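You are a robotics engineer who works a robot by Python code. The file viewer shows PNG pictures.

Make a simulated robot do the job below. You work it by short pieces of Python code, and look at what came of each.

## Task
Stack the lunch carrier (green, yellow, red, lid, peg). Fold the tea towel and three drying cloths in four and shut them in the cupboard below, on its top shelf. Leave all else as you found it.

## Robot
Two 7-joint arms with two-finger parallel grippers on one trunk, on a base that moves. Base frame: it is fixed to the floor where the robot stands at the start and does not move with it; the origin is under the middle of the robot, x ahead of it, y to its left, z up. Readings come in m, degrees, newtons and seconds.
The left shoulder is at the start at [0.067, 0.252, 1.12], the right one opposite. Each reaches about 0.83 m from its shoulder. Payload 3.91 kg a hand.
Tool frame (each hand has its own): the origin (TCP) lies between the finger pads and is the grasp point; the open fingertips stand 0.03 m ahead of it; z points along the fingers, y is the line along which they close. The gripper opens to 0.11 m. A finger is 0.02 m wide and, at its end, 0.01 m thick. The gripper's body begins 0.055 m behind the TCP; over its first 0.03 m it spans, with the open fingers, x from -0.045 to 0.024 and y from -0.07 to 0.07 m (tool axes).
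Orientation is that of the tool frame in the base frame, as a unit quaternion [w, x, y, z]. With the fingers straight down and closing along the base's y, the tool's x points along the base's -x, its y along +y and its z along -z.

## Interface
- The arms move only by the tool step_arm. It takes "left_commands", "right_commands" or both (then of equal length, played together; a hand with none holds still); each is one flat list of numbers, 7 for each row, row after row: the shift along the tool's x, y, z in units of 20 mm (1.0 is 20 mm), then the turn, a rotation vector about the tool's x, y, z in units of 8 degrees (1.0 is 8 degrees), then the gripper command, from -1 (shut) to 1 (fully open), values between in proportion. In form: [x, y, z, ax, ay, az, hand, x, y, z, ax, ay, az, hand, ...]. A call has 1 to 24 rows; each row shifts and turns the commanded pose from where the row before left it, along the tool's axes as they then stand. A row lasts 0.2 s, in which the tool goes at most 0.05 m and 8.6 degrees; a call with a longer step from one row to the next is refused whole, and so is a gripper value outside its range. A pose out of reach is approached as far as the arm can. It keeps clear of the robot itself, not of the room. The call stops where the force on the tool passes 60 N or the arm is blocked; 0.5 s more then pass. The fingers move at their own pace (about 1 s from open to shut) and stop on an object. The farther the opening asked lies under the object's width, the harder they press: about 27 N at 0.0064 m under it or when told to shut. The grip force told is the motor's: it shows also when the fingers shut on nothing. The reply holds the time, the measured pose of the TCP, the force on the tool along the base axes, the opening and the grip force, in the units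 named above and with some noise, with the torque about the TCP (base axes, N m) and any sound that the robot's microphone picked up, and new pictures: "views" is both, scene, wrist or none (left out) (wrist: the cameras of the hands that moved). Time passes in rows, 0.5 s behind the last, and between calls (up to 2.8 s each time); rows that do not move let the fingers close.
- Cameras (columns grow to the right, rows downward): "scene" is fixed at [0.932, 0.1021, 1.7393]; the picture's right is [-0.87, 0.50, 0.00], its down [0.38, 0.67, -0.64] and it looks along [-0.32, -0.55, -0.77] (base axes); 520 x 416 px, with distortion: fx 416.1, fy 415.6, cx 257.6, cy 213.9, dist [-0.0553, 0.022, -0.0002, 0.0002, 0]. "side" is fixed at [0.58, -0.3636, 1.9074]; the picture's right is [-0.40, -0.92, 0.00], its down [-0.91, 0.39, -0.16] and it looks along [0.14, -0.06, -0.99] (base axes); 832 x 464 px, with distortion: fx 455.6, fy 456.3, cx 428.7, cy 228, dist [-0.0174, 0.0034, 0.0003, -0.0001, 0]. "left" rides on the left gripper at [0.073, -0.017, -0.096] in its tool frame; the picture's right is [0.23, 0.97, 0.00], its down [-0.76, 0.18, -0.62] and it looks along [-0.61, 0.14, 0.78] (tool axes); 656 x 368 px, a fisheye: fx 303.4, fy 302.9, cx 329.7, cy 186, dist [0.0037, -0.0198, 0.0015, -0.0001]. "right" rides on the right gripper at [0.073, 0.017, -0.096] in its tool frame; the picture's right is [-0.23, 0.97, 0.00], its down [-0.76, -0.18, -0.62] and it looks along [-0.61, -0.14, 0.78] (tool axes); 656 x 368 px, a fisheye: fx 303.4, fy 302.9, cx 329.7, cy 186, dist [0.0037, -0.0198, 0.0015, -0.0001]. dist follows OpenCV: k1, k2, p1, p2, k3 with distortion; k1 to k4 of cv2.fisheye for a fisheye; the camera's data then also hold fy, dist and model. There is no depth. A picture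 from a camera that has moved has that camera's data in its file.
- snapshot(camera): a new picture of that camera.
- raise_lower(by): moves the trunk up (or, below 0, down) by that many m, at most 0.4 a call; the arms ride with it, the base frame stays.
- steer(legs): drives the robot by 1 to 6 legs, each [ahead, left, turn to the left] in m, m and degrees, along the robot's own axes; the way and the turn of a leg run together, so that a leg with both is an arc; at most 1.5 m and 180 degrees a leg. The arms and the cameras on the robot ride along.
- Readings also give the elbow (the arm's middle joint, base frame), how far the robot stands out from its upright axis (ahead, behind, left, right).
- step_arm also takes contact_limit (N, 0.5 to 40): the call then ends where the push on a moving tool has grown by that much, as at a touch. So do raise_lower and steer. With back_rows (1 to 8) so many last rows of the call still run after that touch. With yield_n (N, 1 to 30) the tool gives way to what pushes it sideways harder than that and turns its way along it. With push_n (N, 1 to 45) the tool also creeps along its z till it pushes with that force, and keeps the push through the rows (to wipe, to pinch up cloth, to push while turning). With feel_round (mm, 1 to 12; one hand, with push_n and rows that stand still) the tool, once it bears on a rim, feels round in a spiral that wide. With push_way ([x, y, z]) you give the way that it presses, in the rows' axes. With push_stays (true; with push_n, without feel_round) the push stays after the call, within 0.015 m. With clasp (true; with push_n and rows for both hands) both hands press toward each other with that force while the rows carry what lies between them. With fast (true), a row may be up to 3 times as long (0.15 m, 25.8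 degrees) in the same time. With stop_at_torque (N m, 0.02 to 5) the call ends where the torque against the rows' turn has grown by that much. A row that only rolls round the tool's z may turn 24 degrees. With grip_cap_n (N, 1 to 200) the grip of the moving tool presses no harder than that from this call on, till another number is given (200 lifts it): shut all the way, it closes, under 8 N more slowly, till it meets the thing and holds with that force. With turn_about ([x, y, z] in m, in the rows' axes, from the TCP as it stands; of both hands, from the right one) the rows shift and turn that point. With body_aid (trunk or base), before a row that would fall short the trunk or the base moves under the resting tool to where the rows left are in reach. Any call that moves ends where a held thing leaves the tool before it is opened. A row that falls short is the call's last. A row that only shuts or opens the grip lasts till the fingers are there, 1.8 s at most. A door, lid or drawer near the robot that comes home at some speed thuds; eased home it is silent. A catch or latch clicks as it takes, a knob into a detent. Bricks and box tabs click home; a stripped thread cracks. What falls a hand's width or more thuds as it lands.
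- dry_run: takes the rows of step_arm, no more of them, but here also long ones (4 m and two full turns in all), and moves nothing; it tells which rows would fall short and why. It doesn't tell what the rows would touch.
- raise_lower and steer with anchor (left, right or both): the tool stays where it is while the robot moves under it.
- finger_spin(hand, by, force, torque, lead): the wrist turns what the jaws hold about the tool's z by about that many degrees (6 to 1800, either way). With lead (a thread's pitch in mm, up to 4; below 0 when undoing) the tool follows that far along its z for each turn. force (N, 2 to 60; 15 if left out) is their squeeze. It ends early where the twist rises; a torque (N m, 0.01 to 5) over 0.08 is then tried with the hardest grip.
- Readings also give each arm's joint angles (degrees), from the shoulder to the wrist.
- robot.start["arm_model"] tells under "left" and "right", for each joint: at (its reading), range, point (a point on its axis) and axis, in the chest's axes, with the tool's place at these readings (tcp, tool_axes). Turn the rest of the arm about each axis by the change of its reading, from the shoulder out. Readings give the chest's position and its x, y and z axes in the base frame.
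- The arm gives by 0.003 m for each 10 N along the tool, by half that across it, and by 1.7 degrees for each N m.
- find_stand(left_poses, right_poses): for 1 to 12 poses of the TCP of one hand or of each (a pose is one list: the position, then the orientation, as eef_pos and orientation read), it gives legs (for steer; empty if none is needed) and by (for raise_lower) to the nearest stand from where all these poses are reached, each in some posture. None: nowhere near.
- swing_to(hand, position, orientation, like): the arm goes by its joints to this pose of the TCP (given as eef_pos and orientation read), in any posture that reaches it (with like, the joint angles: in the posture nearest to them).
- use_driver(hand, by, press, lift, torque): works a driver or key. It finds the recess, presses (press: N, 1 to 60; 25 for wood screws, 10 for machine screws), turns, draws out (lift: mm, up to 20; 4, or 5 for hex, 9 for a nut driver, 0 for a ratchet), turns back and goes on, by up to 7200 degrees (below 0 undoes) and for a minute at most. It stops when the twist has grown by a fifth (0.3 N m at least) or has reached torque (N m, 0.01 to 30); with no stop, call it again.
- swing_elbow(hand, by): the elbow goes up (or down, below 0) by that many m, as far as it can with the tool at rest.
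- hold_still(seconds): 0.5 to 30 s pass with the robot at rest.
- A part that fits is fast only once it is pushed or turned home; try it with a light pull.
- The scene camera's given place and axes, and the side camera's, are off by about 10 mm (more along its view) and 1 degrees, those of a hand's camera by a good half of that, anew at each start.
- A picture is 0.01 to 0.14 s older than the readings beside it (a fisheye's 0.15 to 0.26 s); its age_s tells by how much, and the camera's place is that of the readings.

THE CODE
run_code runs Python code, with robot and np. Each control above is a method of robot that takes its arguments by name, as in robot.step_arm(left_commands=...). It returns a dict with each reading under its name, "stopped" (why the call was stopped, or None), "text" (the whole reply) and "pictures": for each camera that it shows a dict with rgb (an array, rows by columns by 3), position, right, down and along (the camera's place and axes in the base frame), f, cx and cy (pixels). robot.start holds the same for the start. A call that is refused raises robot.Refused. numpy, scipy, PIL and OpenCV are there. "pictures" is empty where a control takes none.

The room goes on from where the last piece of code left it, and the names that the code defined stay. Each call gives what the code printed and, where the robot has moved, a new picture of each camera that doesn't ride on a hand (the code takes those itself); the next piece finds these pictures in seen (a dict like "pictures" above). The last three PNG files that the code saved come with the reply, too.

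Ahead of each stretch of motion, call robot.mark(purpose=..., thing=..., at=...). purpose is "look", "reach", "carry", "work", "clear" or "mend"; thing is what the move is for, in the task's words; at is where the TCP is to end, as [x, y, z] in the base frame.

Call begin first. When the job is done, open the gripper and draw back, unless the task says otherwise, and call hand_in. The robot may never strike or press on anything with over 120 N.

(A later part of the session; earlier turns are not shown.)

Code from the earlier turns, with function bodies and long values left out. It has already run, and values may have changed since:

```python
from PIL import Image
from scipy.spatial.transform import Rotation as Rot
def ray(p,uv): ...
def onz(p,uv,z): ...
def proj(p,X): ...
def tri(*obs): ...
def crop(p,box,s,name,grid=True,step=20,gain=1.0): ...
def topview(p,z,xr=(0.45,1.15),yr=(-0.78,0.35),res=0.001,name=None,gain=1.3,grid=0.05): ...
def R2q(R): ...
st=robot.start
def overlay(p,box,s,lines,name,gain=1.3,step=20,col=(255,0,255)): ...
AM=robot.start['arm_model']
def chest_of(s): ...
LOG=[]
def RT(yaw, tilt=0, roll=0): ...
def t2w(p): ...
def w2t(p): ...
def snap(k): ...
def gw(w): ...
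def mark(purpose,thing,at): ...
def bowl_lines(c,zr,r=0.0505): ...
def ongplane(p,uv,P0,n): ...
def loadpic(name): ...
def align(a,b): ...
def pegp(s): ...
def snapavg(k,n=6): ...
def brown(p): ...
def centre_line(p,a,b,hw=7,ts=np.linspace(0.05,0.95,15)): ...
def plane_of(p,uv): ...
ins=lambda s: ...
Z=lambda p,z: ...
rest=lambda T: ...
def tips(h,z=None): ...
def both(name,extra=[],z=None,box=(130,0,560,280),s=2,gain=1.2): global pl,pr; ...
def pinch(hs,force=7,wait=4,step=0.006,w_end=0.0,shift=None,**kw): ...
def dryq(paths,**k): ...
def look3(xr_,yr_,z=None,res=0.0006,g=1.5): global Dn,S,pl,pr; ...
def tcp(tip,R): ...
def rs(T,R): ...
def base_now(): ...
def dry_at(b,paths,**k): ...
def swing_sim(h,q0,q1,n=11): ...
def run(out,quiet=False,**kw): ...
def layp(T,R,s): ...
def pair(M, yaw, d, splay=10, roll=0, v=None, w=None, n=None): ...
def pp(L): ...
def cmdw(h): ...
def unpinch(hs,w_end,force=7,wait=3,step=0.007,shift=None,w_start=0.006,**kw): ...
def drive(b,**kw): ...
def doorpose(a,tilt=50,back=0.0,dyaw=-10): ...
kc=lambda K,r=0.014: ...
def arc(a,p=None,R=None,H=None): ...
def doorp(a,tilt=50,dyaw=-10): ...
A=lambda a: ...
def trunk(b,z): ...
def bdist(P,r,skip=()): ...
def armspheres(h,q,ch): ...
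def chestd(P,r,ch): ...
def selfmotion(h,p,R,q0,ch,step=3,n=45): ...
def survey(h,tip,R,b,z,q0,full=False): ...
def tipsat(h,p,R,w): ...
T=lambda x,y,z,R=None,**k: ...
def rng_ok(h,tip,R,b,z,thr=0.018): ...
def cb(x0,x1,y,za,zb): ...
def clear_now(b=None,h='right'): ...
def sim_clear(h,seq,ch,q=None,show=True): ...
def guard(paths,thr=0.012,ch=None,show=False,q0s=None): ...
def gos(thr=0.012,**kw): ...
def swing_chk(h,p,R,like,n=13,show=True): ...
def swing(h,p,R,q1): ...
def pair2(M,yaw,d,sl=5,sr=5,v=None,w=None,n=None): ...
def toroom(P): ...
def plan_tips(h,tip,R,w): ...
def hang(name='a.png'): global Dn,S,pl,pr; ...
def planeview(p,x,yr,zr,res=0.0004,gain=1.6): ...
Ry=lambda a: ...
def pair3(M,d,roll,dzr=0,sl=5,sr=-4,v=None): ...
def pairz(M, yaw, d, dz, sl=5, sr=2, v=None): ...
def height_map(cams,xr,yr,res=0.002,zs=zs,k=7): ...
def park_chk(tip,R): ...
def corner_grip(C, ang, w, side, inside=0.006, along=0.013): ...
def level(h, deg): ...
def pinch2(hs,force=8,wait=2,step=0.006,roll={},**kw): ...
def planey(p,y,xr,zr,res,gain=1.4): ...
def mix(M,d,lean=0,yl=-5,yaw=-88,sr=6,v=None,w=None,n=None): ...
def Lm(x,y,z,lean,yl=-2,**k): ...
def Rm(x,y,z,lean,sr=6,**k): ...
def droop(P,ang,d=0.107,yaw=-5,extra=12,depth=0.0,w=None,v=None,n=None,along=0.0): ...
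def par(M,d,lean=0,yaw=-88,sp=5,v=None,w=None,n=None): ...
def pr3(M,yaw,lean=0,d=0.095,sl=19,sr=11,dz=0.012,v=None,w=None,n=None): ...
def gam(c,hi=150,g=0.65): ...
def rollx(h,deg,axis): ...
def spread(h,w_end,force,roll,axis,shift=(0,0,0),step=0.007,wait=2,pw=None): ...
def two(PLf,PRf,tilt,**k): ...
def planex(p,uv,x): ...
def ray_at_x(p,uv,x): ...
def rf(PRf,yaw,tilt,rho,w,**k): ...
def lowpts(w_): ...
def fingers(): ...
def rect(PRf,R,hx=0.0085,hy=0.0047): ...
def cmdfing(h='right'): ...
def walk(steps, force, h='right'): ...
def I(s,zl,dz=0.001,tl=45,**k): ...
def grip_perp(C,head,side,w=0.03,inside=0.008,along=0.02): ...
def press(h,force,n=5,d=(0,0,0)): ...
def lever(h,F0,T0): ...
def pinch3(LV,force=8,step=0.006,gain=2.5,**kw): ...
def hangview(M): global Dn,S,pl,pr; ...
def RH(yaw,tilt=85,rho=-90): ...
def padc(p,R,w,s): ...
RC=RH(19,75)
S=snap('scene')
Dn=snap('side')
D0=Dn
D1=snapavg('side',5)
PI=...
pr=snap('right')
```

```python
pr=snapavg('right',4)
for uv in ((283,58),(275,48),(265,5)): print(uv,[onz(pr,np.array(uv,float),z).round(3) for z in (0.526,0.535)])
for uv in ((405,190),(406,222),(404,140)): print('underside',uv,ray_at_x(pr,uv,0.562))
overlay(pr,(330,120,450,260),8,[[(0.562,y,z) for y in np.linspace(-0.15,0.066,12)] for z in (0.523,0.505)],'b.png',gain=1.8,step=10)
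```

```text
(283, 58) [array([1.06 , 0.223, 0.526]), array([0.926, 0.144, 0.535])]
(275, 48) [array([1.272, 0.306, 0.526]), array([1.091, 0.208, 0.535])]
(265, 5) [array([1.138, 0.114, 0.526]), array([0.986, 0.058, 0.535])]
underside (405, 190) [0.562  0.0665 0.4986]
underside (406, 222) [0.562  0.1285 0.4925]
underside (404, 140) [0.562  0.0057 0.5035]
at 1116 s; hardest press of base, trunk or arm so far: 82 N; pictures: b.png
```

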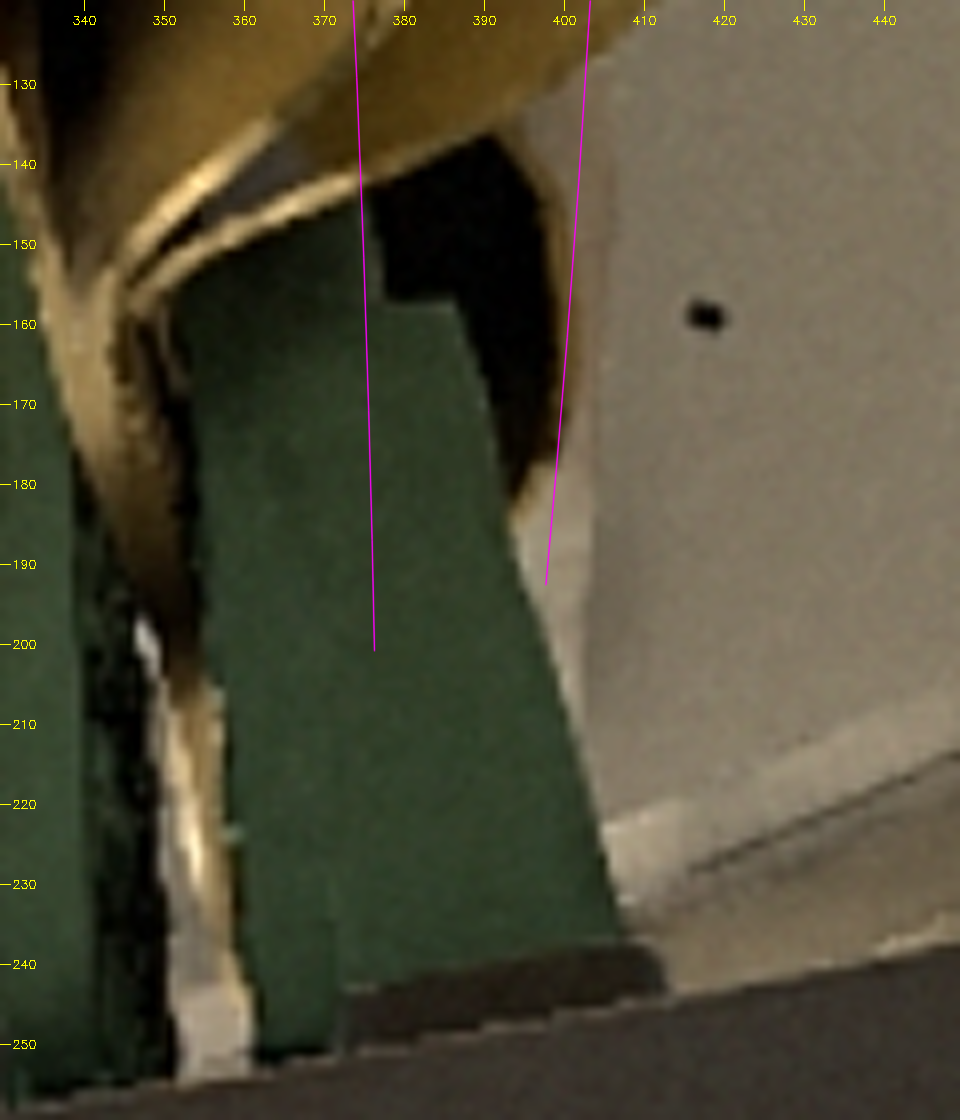

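```python
prA=pr
PJ=[T(0.603,-0.02,0.542,RC)]
mark('carry','yellow drying cloth',PJ[-1]['p'])
r=gos(right=PJ,v=0.05)
pr=snap('right')
overlay(pr,(220,0,520,260),4,[[(0.562,y,0.523) for y in np.linspace(-0.15,0.066,12)],[(x,0.066,0.523) for x in np.linspace(0.56,0.9,12)]],'b.png',gain=1.6)
```

```text
clearance 0.032 right0shelf13
right pos [ 0.5751 -0.0294  0.5494] z [ 0.91  0.31 -0.26] y [-0.24 -0.08 -0.97] w 0.0045 gf 16.7 F [-2.3, -1.3, -3.7] T [0.23, -0.54, 0.08] q [ 65  -7 -72  44 -66 -41  23] elbow [0.2601, -0.2958, 0.7579]
  > right joints allow a turn about the tool's z of: [150.0, -220.0]
  > hardest press of base, trunk or arm so far: 82 N
  > stops so far: 2
at 1118 s; hardest press of base, trunk or arm so far: 82 N; pictures: scene, side, b.png
```

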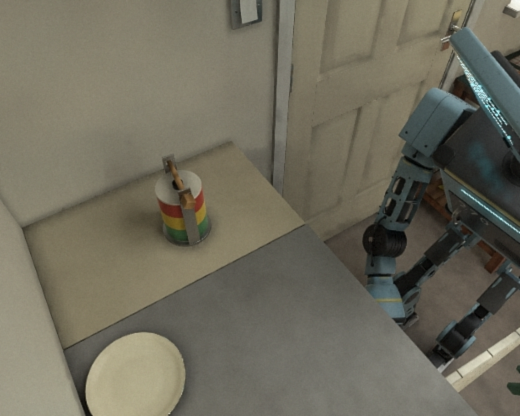

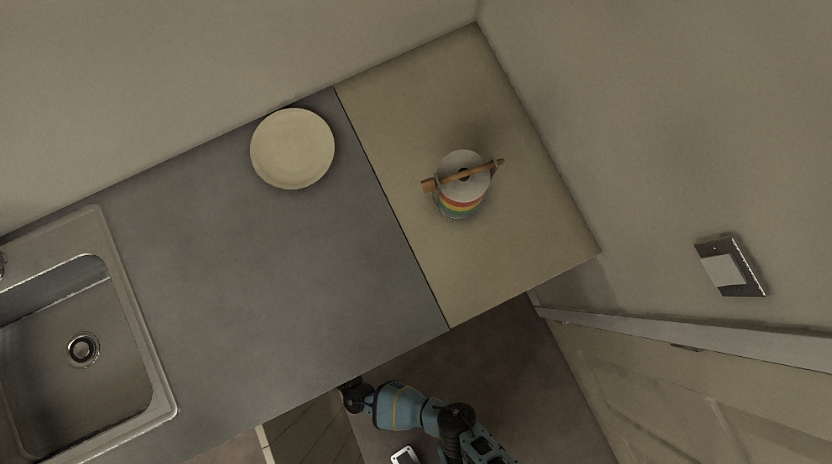

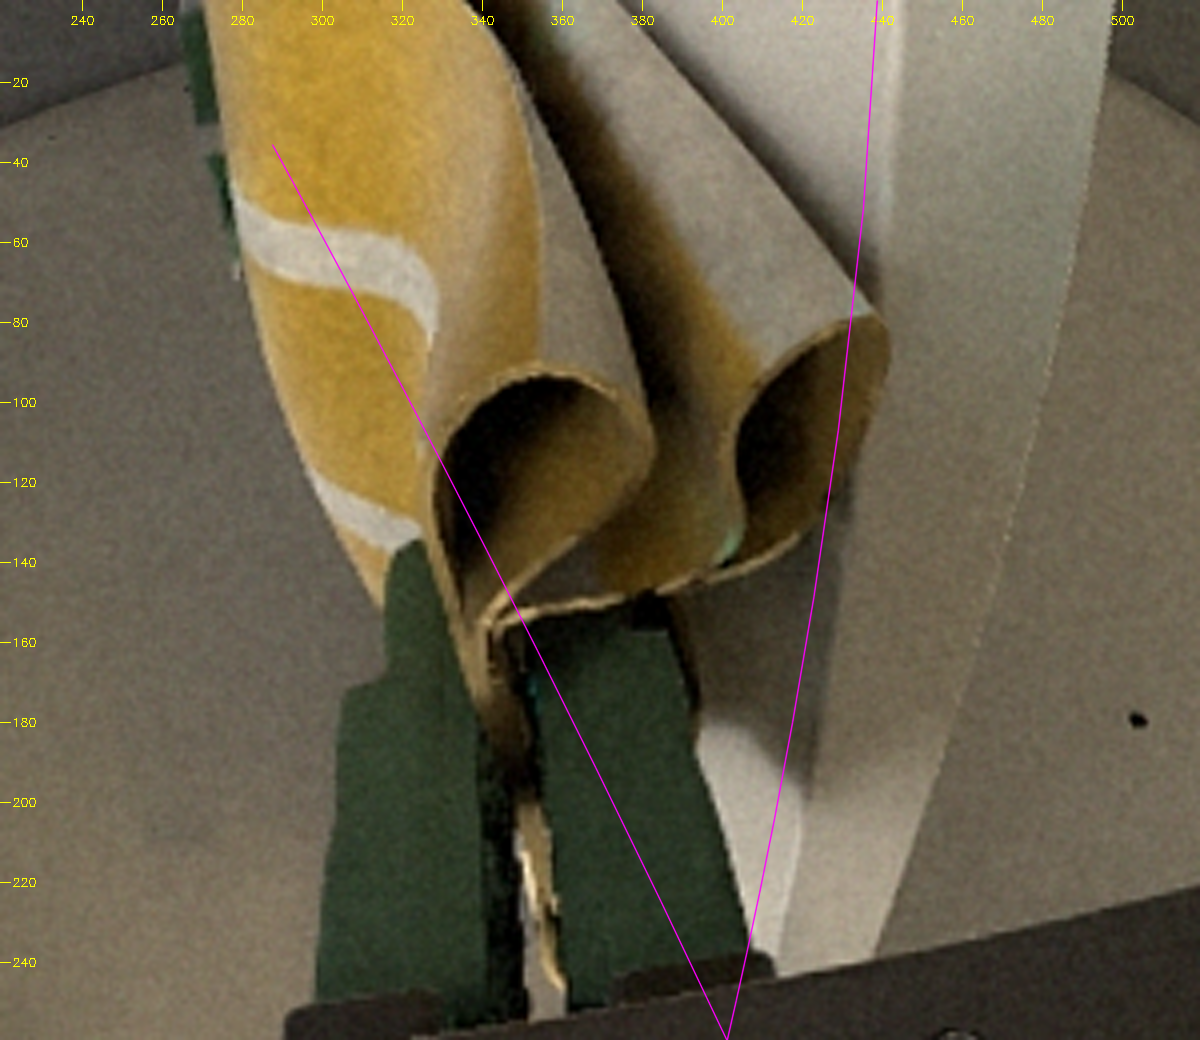

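```python
PO=[T(0.603,-0.02,0.548,RC,w=0.017,n=3),T(0.545,-0.038,0.546,RC,v=0.07)]
RV=RT(10,48)
Rm=Rot.from_matrix([RC,RV]).mean().as_matrix()
PO2=[T(0.50,-0.085,0.59,Rm),T(0.49,-0.14,0.635,RV)]
print(guard({'right':PO+PO2},None,show=True)); print(dryq({'right':PO+PO2}))
mark('clear','yellow drying cloth',PO2[-1]['p'])
r=gos(right=PO+PO2,v=0.15)
pr=snapavg('right',4); Image.fromarray(gam(crop(pr,(0,0,656,300),2,None,step=50),hi=200,g=0.75)).save('a.png')
topview(pr,0.53,(0.52,0.95),(-0.36,0.09),0.0005,'b.png',gain=1.5);
```

```text
right 0 [ 0.576 -0.029  0.556] min 0.033 shelf13 [ 64  -3 -71  50 -64 -41  19] elbow [ 0.26 -0.32  0.75] err 0.000
   right 1 [ 0.518 -0.047  0.554] min 0.061 shelf13 [ 57   4 -72  66 -63 -47  12] elbow [ 0.23 -0.36  0.73] err 0.000
   right 2 [ 0.473 -0.089  0.603] min 0.094 door13 [ 43   6 -57  92 -46 -60  23] elbow [ 0.16 -0.39  0.71] err 0.000
   right 3 [ 0.468 -0.144  0.655] min 0.105 door13 [ 34   3 -38 112 -24 -71  35] elbow [ 0.12 -0.38  0.7 ] err 0.000
(np.float64(0.03344206372688809), 'right0shelf13')
every row is in reach
clearance 0.033 right0shelf13
right pos [ 0.4678 -0.1441  0.6541] z [ 0.73  0.13 -0.67] y [-0.18  0.98 -0.  ] w 0.0167 gf 0.0 F [-1.6, -1.8, -3.4] T [0.23, -0.47, 0.17] q [ 35   1 -40 110 -26 -71  36] elbow [0.1221, -0.367, 0.701]
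  > right joints allow a turn about the tool's z of: [30.0, -320.0]
  > hardest press of base, trunk or arm so far: 82 N
  > stops so far: 2
at 1123 s; hardest press of base, trunk or arm so far: 82 N; pictures: scene, side, a.png, b.png
```

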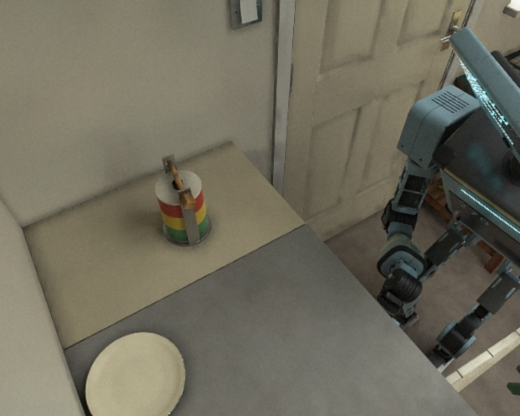

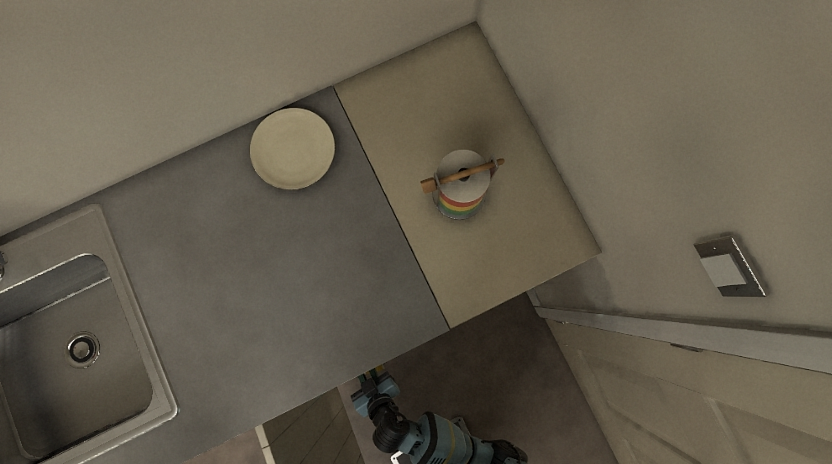

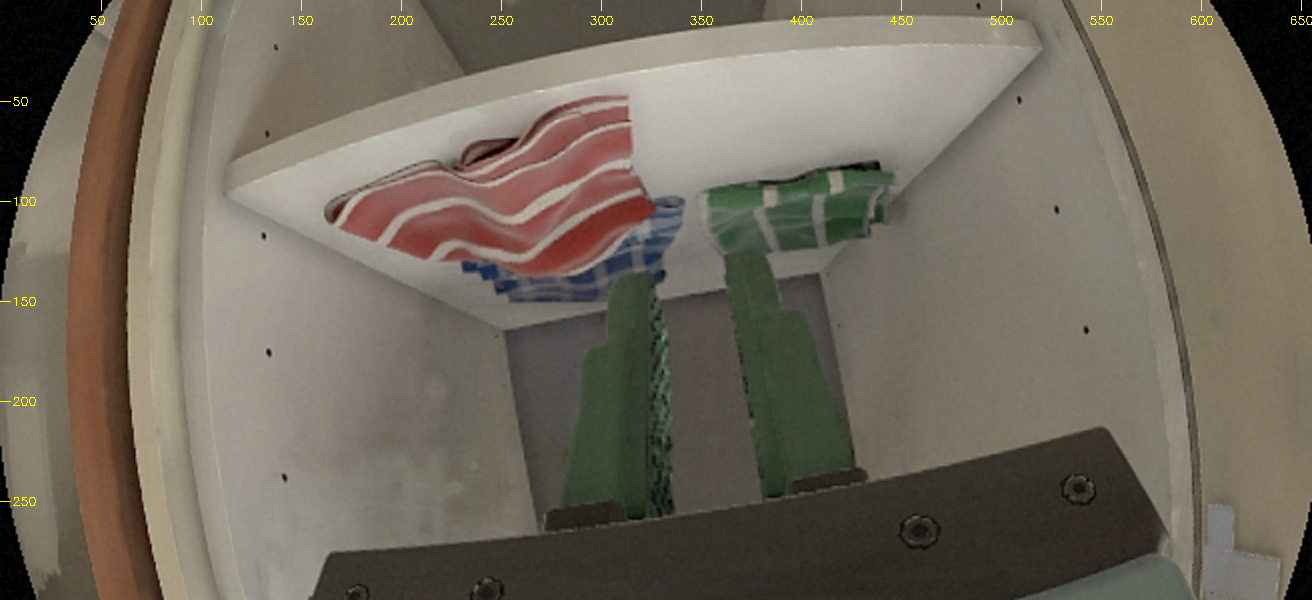

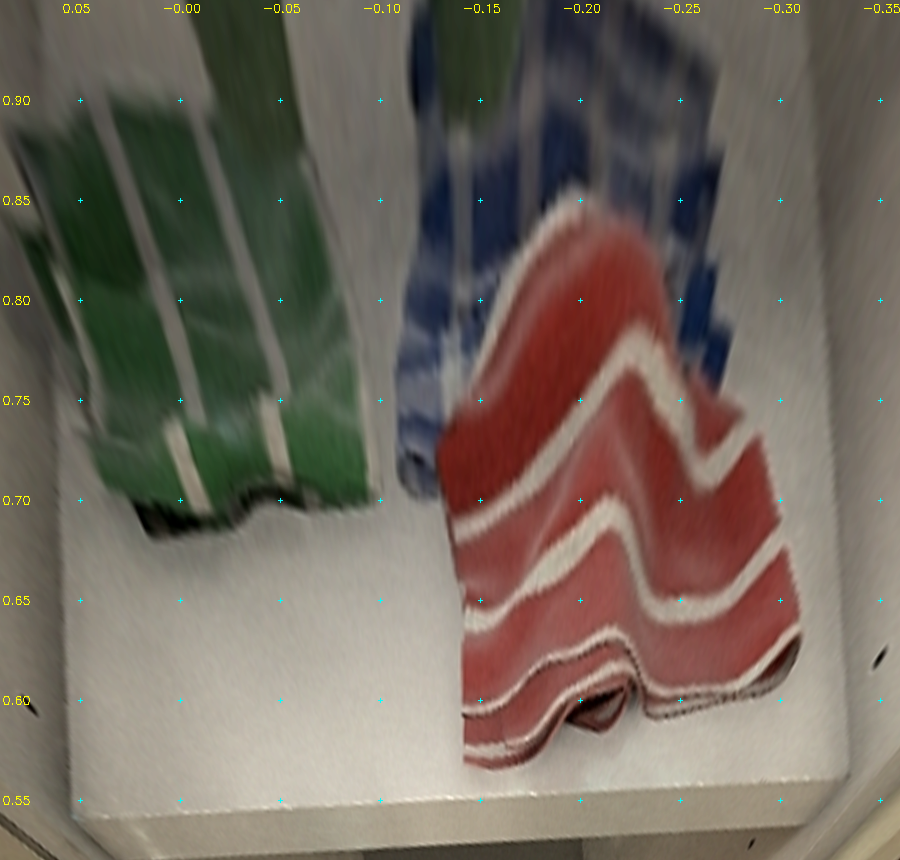

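```python
print(LOG[-1]['text'][-600:]); print(LOG[-2]['text'][-400:])
D1=snapavg('side',6); S1=snapavg('scene',6); pl=snapavg('left',4)
Image.fromarray(np.hstack([crop(D1,(300,330,470,464),5,None,gain=2.4,step=20),crop(S1,(360,260,520,394),5,None,gain=2.0,step=20)])).save('a.png')
Image.fromarray(np.vstack([gam(crop(pl,(0,0,656,368),2,None,step=50),hi=200,g=0.75),gam(crop(pr,(0,0,656,368),2,None,step=50),hi=200,g=0.75)])).save('b.png')
```

```text
ft_force: [-1.6, -1.8, -3.4]
right_torque: [0.23, -0.47, 0.17]
right_gripper_width: 0.0167
right_finger_force: 0.0
right_joint angles: [35.2, 0.9, -39.7, 110.5, -26.4, -71.4, 35.9]
right_elbow: [0.1221, -0.367, 0.701]
right joints allow a turn about the tool's z of: [30.0, -320.0]
trunk travel left (down, up): [-0.294, 0.22]
robot x, y, heading: [-0.0183, -0.144, 6.7]
stands out: [0.51, 0.32, 0.61, 0.32]
chest position: [0.0467, -0.1367, 1.0447]
chest axes: [[0.8242, 0.0983, -0.5578], [-0.1184, 0.993, 0.0], [0.5538, 0.066, 0.83]]
hardest press of base, trunk or arm so far: 82 N
stops so far: 2
-0.2958, 0.7579]
right joints allow a turn about the tool's z of: [150.0, -220.0]
trunk travel left (down, up): [-0.294, 0.22]
robot x, y, heading: [-0.0183, -0.144, 6.7]
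stands out: [0.63, 0.32, 0.61, 0.31]
chest position: [0.0467, -0.1367, 1.0447]
chest axes: [[0.8242, 0.0983, -0.5577], [-0.1184, 0.993, 0.0], [0.5538, 0.066, 0.83]]
hardest press of base, trunk or arm so far: 82 N
stops so far: 2
at 1123 s; hardest press of base, trunk or arm so far: 82 N; pictures: a.png, b.png
```

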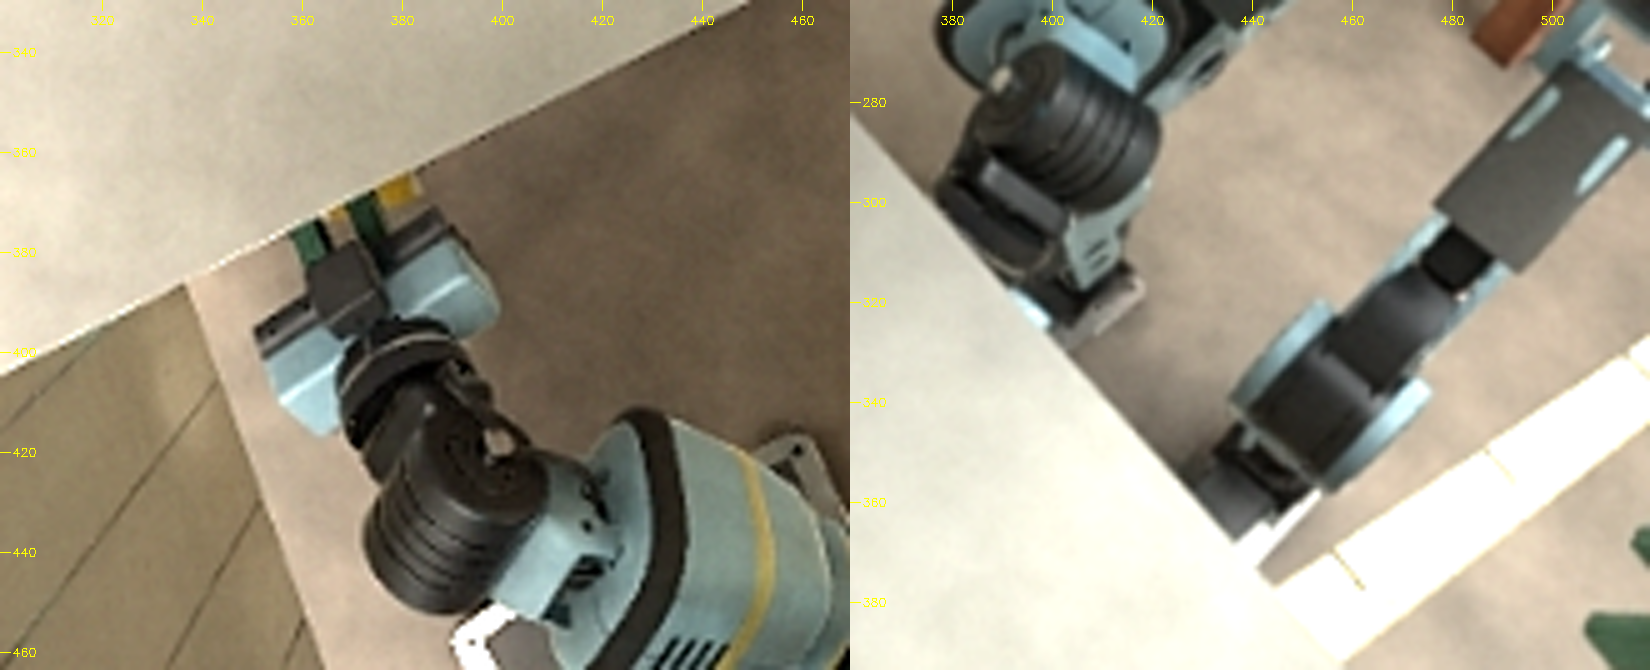

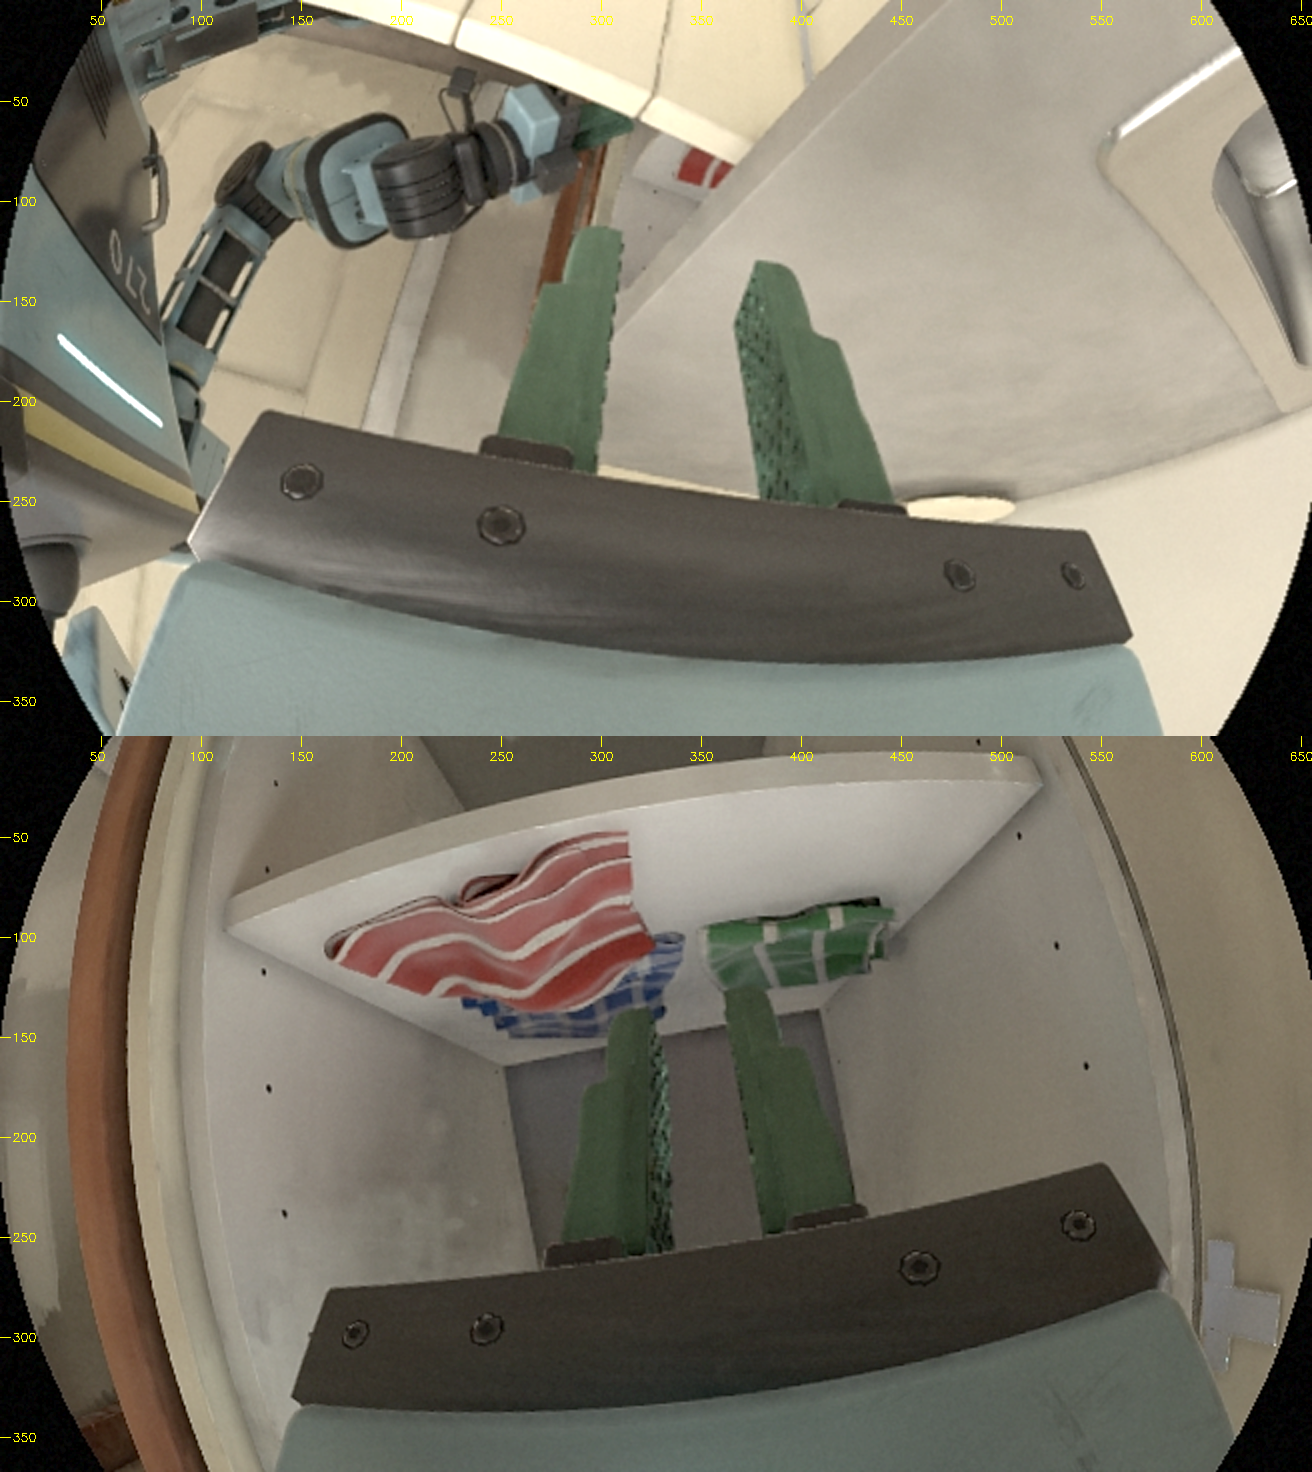

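```python
for uv in ((366,372),(383,368),(378,370)): print(uv,[onz(D1,np.array(uv,float),z).round(3) for z in (0.0,0.1)])
for h in('left','right'):
    print(h,[(j['range'],np.round(j['point'],3).tolist()) for j in robot.start['arm_model'][h]['joints']] if 'joints' in robot.start['arm_model'][h] else robot.start['arm_model'][h])
print(robot.start['text'][:1500])
```

```text
(366, 372) [array([ 0.395, -0.02 ,  0.   ]), array([ 0.405, -0.038,  0.1  ])]
(383, 368) [array([ 0.382, -0.089,  0.   ]), array([ 0.392, -0.104,  0.1  ])]
(378, 370) [array([ 0.383, -0.068,  0.   ]), array([ 0.393, -0.083,  0.1  ])]
left {'at': [137.49, 3.73, -84.7, 88.23, 109.42, -96.88, 86.43], 'range': [[-66.0, 170.0], [-23.0, 147.0], [-147.0, 147.0], [2.0, 144.0], [-164.0, 164.0], [-115.0, 115.0], [-172.0, 172.0]], 'point': [[0.02, 0.182, 0.0], [0.02, 0.252, 0.0], [0.0873, 0.2585, 0.0734], [0.2437, 0.2439, 0.2481], [0.2636, 0.1493, 0.2831], [0.2629, -0.0577, 0.3109], [0.2887, -0.0577, 0.2623]], 'axis': [[0.0, -1.0, 0.0], [-0.7371, 0.0, 0.6758], [-0.6743, -0.0651, -0.7356], [0.738, -0.0921, -0.6685], [0.0034, 0.9911, -0.1328], [-0.8818, -0.0597, -0.4679], [-0.4686, -0.0009, 0.8834]], 'slides': [False, False, False, False, False, False, False], 'tcp': [0.3519, -0.0576, 0.143], 'tool_axes': [[-0.8834, 0.0025, -0.4686], [0.0018, 1.0, 0.002], [0.4686, 0.0009, -0.8834]]}
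right {'at': [22.01, 115.12, 22.73, 119.12, 118.84, -90.67, 35.4], 'range': [[-66.0, 170.0], [-23.0, 147.0], [-147.0, 147.0], [2.0, 144.0], [-164.0, 164.0], [-115.0, 115.0], [-172.0, 172.0]], 'point': [[0.02, -0.182, 0.0], [0.02, -0.252, 0.0], [0.0041, -0.3424, 0.0393], [-0.0112, -0.5484, 0.1511], [0.065, -0.5123, 0.2099], [0.2133, -0.3904, 0.2921], [0.2395, -0.3907, 0.2438]], 'axis': [[0.0, -1.0, 0.0], [-0.9271, 0.0, -0.3748], [-0.1591, -0.9054, 0.3936], [-0.6711, 0.3916, 0.6295], [0.71, 0.5839, 0.3937], [0.5107, -0.8118, 0.2831], [0.4766, -0.0067, -0.8791]], 'slides': [False, False, False, False, False, False, False], 'tcp': [0.3038, -0.3916, 0.1251], 'tool_axes': [[-0.8791, -0.0056, -0.4765], [-0.0017, 1.0, -0.0086], [0.4766, -0.0067, -0.8791]]}
clock: 0.0
left_eef_pos: [0.4272, -0.0577, 1.0893]
left_orientation: [-0.003, 0.001, 1.0, 0.001]
left_ft_force: [0.0, 0.0, 0.0]
left_torque: [0.0, 0.0, 0.0]
left_gripper_width: 0.11
left_finger_force: 0.1
left_joint angles: [137.5, 3.7, -84.7, 88.2, 109.4, -96.9, 86.4]
left_elbow: [0.3819, 0.244, 1.2331]
right_eef_pos: [0.3766, -0.3917, 1.0963]
right_orientation: [0.003, -0.003, 1.0, -0.003]
right_ft_force: [0.0, 0.0, 0.0]
right_torque: [0.0, 0.0, 0.0]
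right_gripper_width: 0.11
right_finger_force: 0.1
right_joint angles: [22.0, 115.1, 22.7, 119.1, 118.8, -90.7, 35.4]
right_elbow: [0.1109, -0.5479, 1.2682]
trunk travel left (down, up): [-0.384, 0.13]
robot x, y, heading: [0.0014, 0.0006, 0.1]
stands out: [0.48, 0.3, 0.32, 0.63]
chest position: [0.0496, -0.0001, 1.1297]
chest axes: [[0.8812, 0.0, -0.4727], [0.0, 1.0, 0.0], [0.4727, 0.0, 0.8812]]
at 1123 s; hardest press of base, trunk or arm so far: 82 N; pictures: none, as the robot has not moved
```

```python
for Rk,tip in ((RT(15,0),(0.36,-0.17,0.50)),(RT(15,-10),(0.36,-0.17,0.50))):
    PV=[T(*tip,Rk)]
    print(guard({'right':PV},None,show=True)); print(dryq({'right':PV}))
    p=PV[0]['p']; c=dict(pr); c['position']=p+Rk@[0.073,0.017,-0.096]; c['right']=Rk@[-0.23,0.97,0]; c['down']=Rk@[-0.76,-0.18,-0.62]; c['along']=Rk@[-0.61,-0.14,0.78]
    print(proj(c,[[0.38,-0.05,0],[0.55,-0.05,0],[0.45,0.07,0],[0.45,-0.2,0]]).round())
```

```text
right 0 [ 0.36 -0.17  0.53] min 0.121 counter10 [ 34  -1 -31  98  -1 -99  23] elbow [ 0.12 -0.36  0.7 ] err 0.000
(np.float64(0.12120582186722365), 'right0counter10')
every row is in reach
[[389.  32.]
 [381. 106.]
 [439.  69.]
 [314.  61.]]
   right 0 [ 0.365 -0.169  0.53 ] min 0.102 counter10 [  39   -5  -28   91    2 -107   21] elbow [ 0.14 -0.34  0.71] err 0.000
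(np.float64(0.10206175465139833), 'right0counter10')
every row is in reach
[[397.  73.]
 [389. 147.]
 [446. 110.]
 [324. 100.]]
at 1123 s; hardest press of base, trunk or arm so far: 82 N; pictures: scene, side
```

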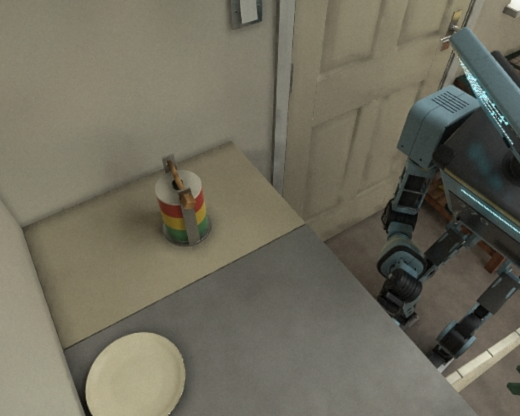

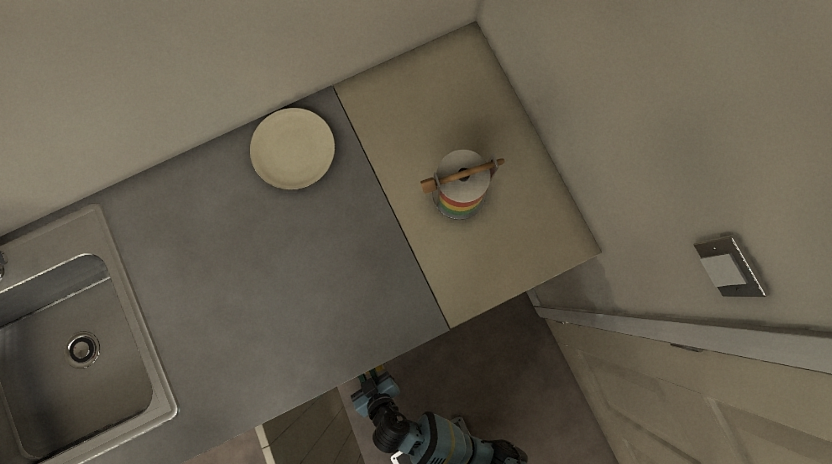

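```python
PV=[T(0.36,-0.17,0.48,RT(15,-3))]
mark('mend','yellow drying cloth (fallen on the floor)',PV[0]['p'])
r=gos(right=PV,v=0.2)
pr=snapavg('right',5); D1=snapavg('side',4)
Image.fromarray(gam(crop(pr,(0,0,656,300),2,None,step=50),hi=200,g=0.75)).save('a.png')
Image.fromarray(np.hstack([topview(pr,0.005,(0.25,0.68),(-0.25,0.12),0.0005,None,gain=1.5),topview(D1,0.005,(0.25,0.68),(-0.25,0.12),0.0005,None,gain=2)])).save('b.png')
```

```text
clearance 0.121 right0counter10
right pos [ 0.3606 -0.1695  0.509 ] z [-0.05 -0.01 -1.  ] y [-0.26  0.97 -0.  ] w 0.0167 gf 0.0 F [0.1, -0.7, -0.2] T [0.1, 0.01, 0.02] q [ 36  -5 -31  91  -2 -98  23] elbow [0.1241, -0.338, 0.7039]
  > right joints allow a turn about the tool's z of: [20.0, -260.0]
  > hardest press of base, trunk or arm so far: 82 N
  > stops so far: 2
at 1126 s; hardest press of base, trunk or arm so far: 82 N; pictures: scene, side, a.png, b.png
```

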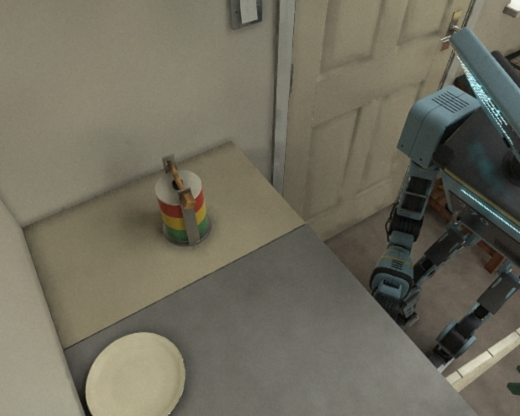

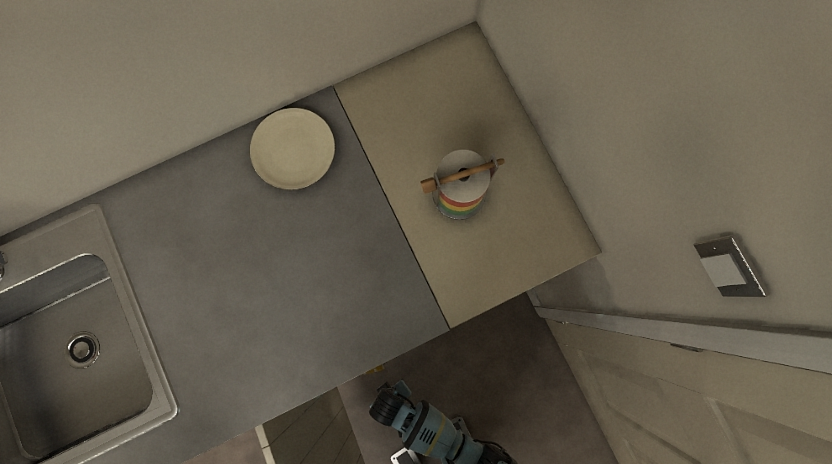

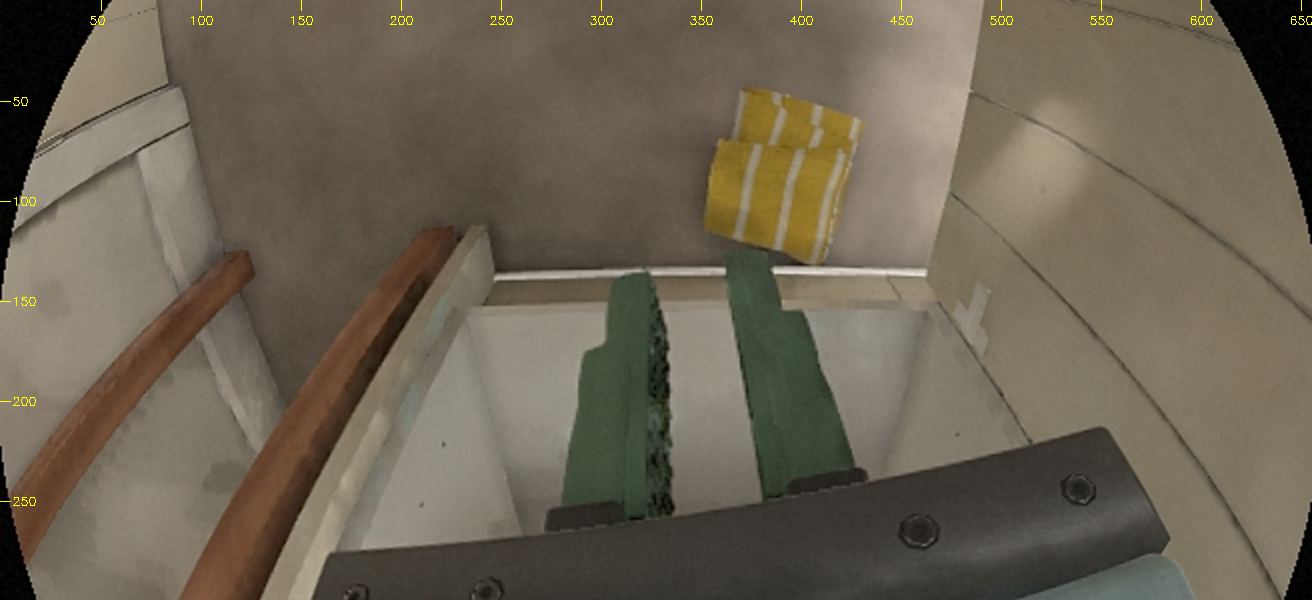

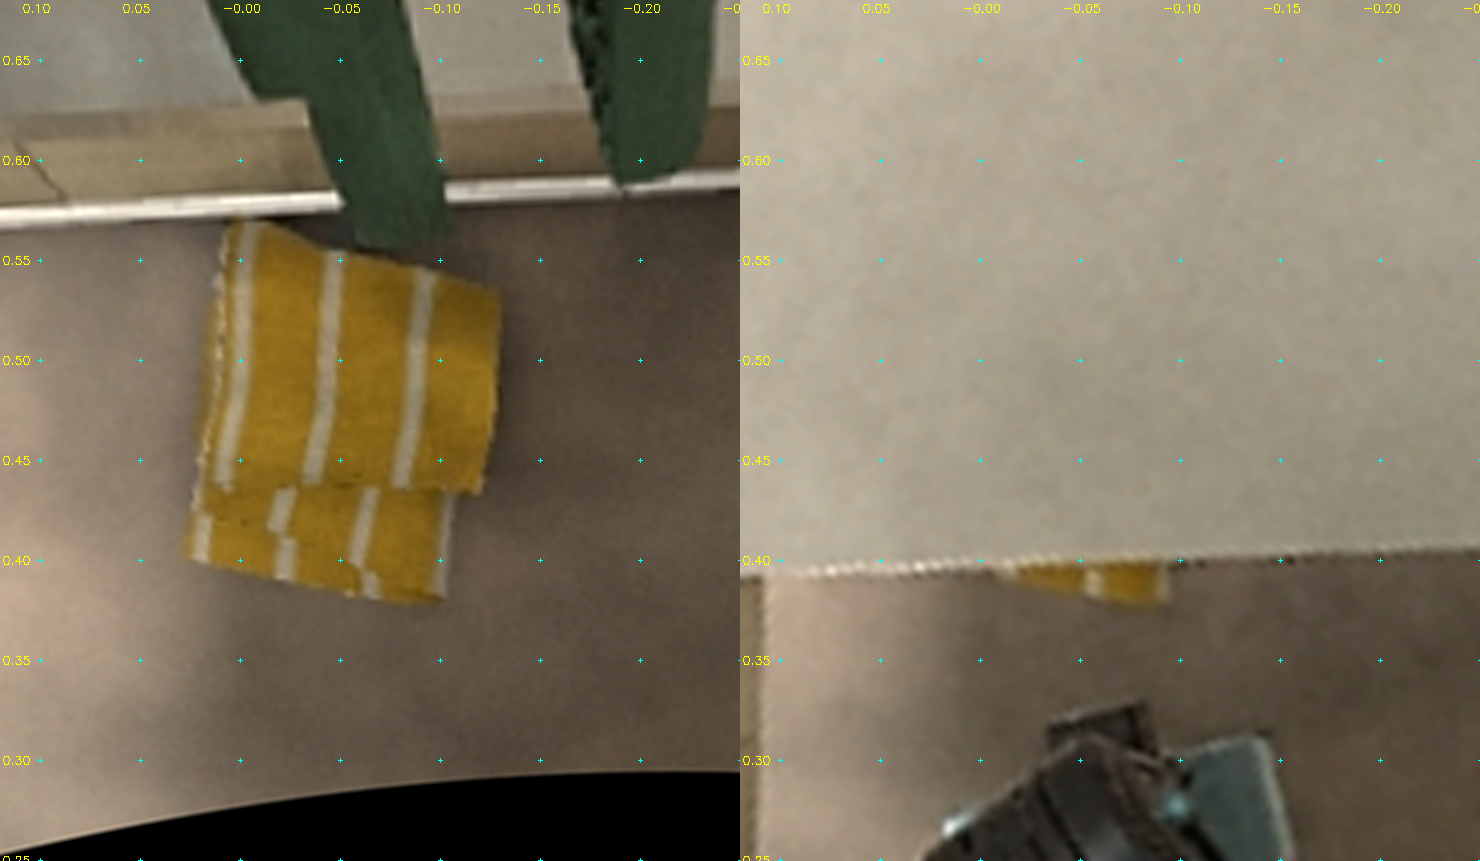

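```python
S1=snapavg('scene',5); pl=snapavg('left',3)
crop(S1,(380,0,520,200),5,'a.png',gain=1.6)
cp,cR=chest_of(st); cpw=t2w(cp)
def ray_chest(p,uv,ys):
    d=ray(p,np.array(uv,float)); o=np.array(p['position']); oc=(o-cpw)@cR; dc=d@cR
    return [(oc+dc*(y-oc[1])/dc[1]).round(3) for y in ys]
for uv in ((452,36),(462,27),(519,120)): print(uv,ray_chest(S1,uv,(-0.16,-0.12,-0.08)))
print(sorted(set((round(l['chest position'][2],2),tuple(l['stands out'])) for l in LOG if 'stands out' in l and 'chest position' in l),key=lambda t:t[1][0])[:8])
for h in('left','right'):
    Rq=RT(0,15); P=[[*map(float,w2t(tcp((0.42,-0.04,0.003),Rq))),*R2q(Rq)]]
    print(h,robot.find_stand(**{h+'_poses':P})['text'])
AMd=[np.linalg.norm(np.array(AM['left']['point'][i])-np.array(AM['left']['point'][j])) for i,j in((1,3),(3,5),(5,6))]; print(AMd,np.linalg.norm(np.array(AM['left']['tcp'])-np.array(AM['left']['point'][5])))
```

```text
(452, 36) [array([ 0.018, -0.16 ,  0.443]), array([ 0.061, -0.12 ,  0.52 ]), array([ 0.103, -0.08 ,  0.597])]
(462, 27) [array([-0.005, -0.16 ,  0.438]), array([ 0.04 , -0.12 ,  0.516]), array([ 0.086, -0.08 ,  0.594])]
(519, 120) [array([-0.221, -0.16 , -0.246]), array([-0.149, -0.12 , -0.083]), array([-0.077, -0.08 ,  0.079])]
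[(1.21, (0.4, 0.28, 0.48, 0.51)), (1.21, (0.41, 0.28, 0.46, 0.51)), (1.21, (0.42, 0.28, 0.55, 0.48)), (1.21, (0.42, 0.28, 0.47, 0.5)), (1.21, (0.42, 0.28, 0.45, 0.48)), (1.21, (0.42, 0.28, 0.5, 0.44)), (1.21, (0.42, 0.28, 0.48, 0.47)), (1.21, (0.42, 0.28, 0.49, 0.51))]
left legs: [[0.15, -0.15, 0.0], [0.0, 0.0, -15.0]]
by: -0.2
right legs: None
by: None
[np.float64(0.33415701399192566), np.float64(0.3086665514758604), np.float64(0.055023631286929824)] 0.19003005025521622
at 1126 s; hardest press of base, trunk or arm so far: 82 N; pictures: scene, side, a.png
```

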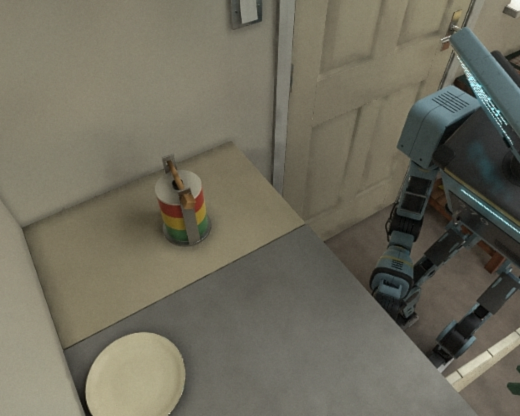

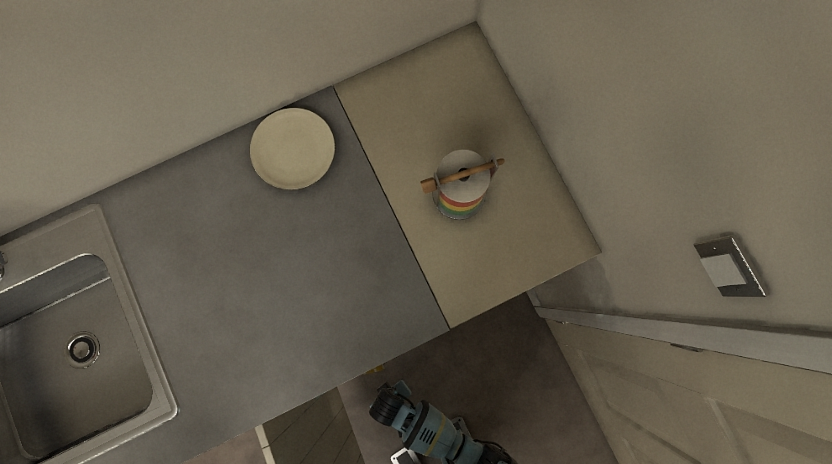

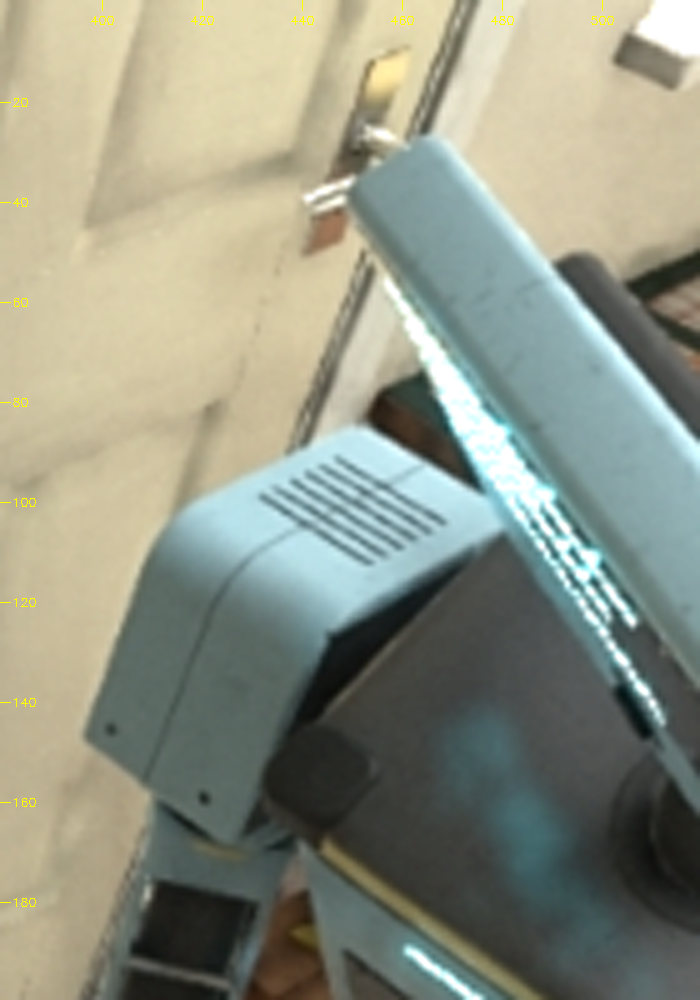

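```python
for nm,uv,zs in (('rack foot',(492,270),(0.0,)),('rack corner',(456,82),(0.4,0.5,0.6,0.8)),('handle',(441,40),(0.95,1.0,1.05)),('frame foot',(440,180),(0,))):
    print(nm,[onz(S1,np.array(uv,float),z).round(2) for z in zs])
crop(S1,(400,60,520,300),4,'a.png',gain=2.0)
Rq=RT(-5,12)
for b in ((0.02,-0.33,0),(0.06,-0.33,0),(0.06,-0.36,0),(0.06,-0.33,-8),(0.04,-0.33,8)):
    for z in (0.76,0.80):
        ch=trunk(b,z); Q=selfmotion('left',tcp((0.42,-0.045,0.003),Rq),Rq,np.array([55,5,-10,45,0,-30,0.]),ch,step=2,n=60)
        if not Q: print(b,z,'unreach'); continue
        res=[]
        for q in Q:
            P_,r_=armspheres('left',q,ch); res.append((bdist(P_,r_),q,P_[4],chestd(P_,r_,ch)))
        ok=[x for x in res if x[0][0]>0.025]
        print(b,z,'n',len(Q),'shoulder',P_[0].round(2),'best %.3f %s'%max(x[0] for x in res),('j3 %d..%d j4 %d elbow %s..%s'%(ok[0][1][2],ok[-1][1][2],ok[0][1][3],ok[0][2].round(2),ok[-1][2].round(2)) if ok else ''))
```

```text
rack foot [array([-0.6 , -0.23,  0.  ])]
rack corner [array([-1.08, -1.1 ,  0.4 ]), array([-0.93, -1.01,  0.5 ]), array([-0.78, -0.92,  0.6 ]), array([-0.48, -0.74,  0.8 ])]
handle [array([-0.42, -0.83,  0.95]), array([-0.34, -0.77,  1.  ]), array([-0.25, -0.71,  1.05])]
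frame foot [array([-0.83, -0.8 ,  0.  ])]
(0.02, -0.33, 0) 0.76 n 78 shoulder [ 0.13 -0.08  0.75] best 0.035 door13 j3 -5..64 j4 60 elbow [ 0.14 -0.04  0.41]..[ 0.21 -0.18  0.44]
(0.02, -0.33, 0) 0.8 n 102 shoulder [ 0.12 -0.08  0.79] best 0.035 door13 j3 -15..144 j4 40 elbow [ 0.18 -0.03  0.46]..[ 0.32 -0.11  0.51]
(0.06, -0.33, 0) 0.76 n 76 shoulder [ 0.17 -0.08  0.75] best 0.035 door13 j3 -3..52 j4 66 elbow [ 0.14 -0.04  0.41]..[ 0.2  -0.18  0.43]
(0.06, -0.33, 0) 0.8 n 106 shoulder [ 0.16 -0.08  0.79] best 0.035 door13 j3 -9..146 j4 49 elbow [ 0.18 -0.04  0.45]..[ 0.36 -0.12  0.52]
(0.06, -0.36, 0) 0.76 n 82 shoulder [ 0.17 -0.11  0.75] best 0.035 door13 j3 -7..68 j4 65 elbow [ 0.14 -0.04  0.42]..[ 0.24 -0.21  0.43]
(0.06, -0.36, 0) 0.8 n 108 shoulder [ 0.16 -0.11  0.79] best 0.035 door13 j3 -17..146 j4 48 elbow [ 0.18 -0.03  0.46]..[ 0.36 -0.13  0.51]
(0.06, -0.33, -8) 0.76 n 81 shoulder [ 0.2  -0.1   0.75] best 0.035 door13 j3 3..63 j4 70 elbow [ 0.14 -0.04  0.42]..[ 0.22 -0.2   0.43]
(0.06, -0.33, -8) 0.8 n 108 shoulder [ 0.2  -0.09  0.79] best 0.035 door13 j3 -2..144 j4 54 elbow [ 0.18 -0.04  0.46]..[ 0.38 -0.15  0.51]
(0.04, -0.33, 8) 0.76 n 71 shoulder [ 0.11 -0.07  0.75] best 0.033 door0 j3 -12..49 j4 57 elbow [ 0.14 -0.04  0.41]..[ 0.19 -0.16  0.44]
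(0.04, -0.33, 8) 0.8 n 97 shoulder [ 0.11 -0.07  0.79] best 0.033 door0 j3 -23..146 j4 35 elbow [ 0.19 -0.03  0.46]..[ 0.3  -0.09  0.52]
at 1126 s; hardest press of base, trunk or arm so far: 82 N; pictures: a.png
```

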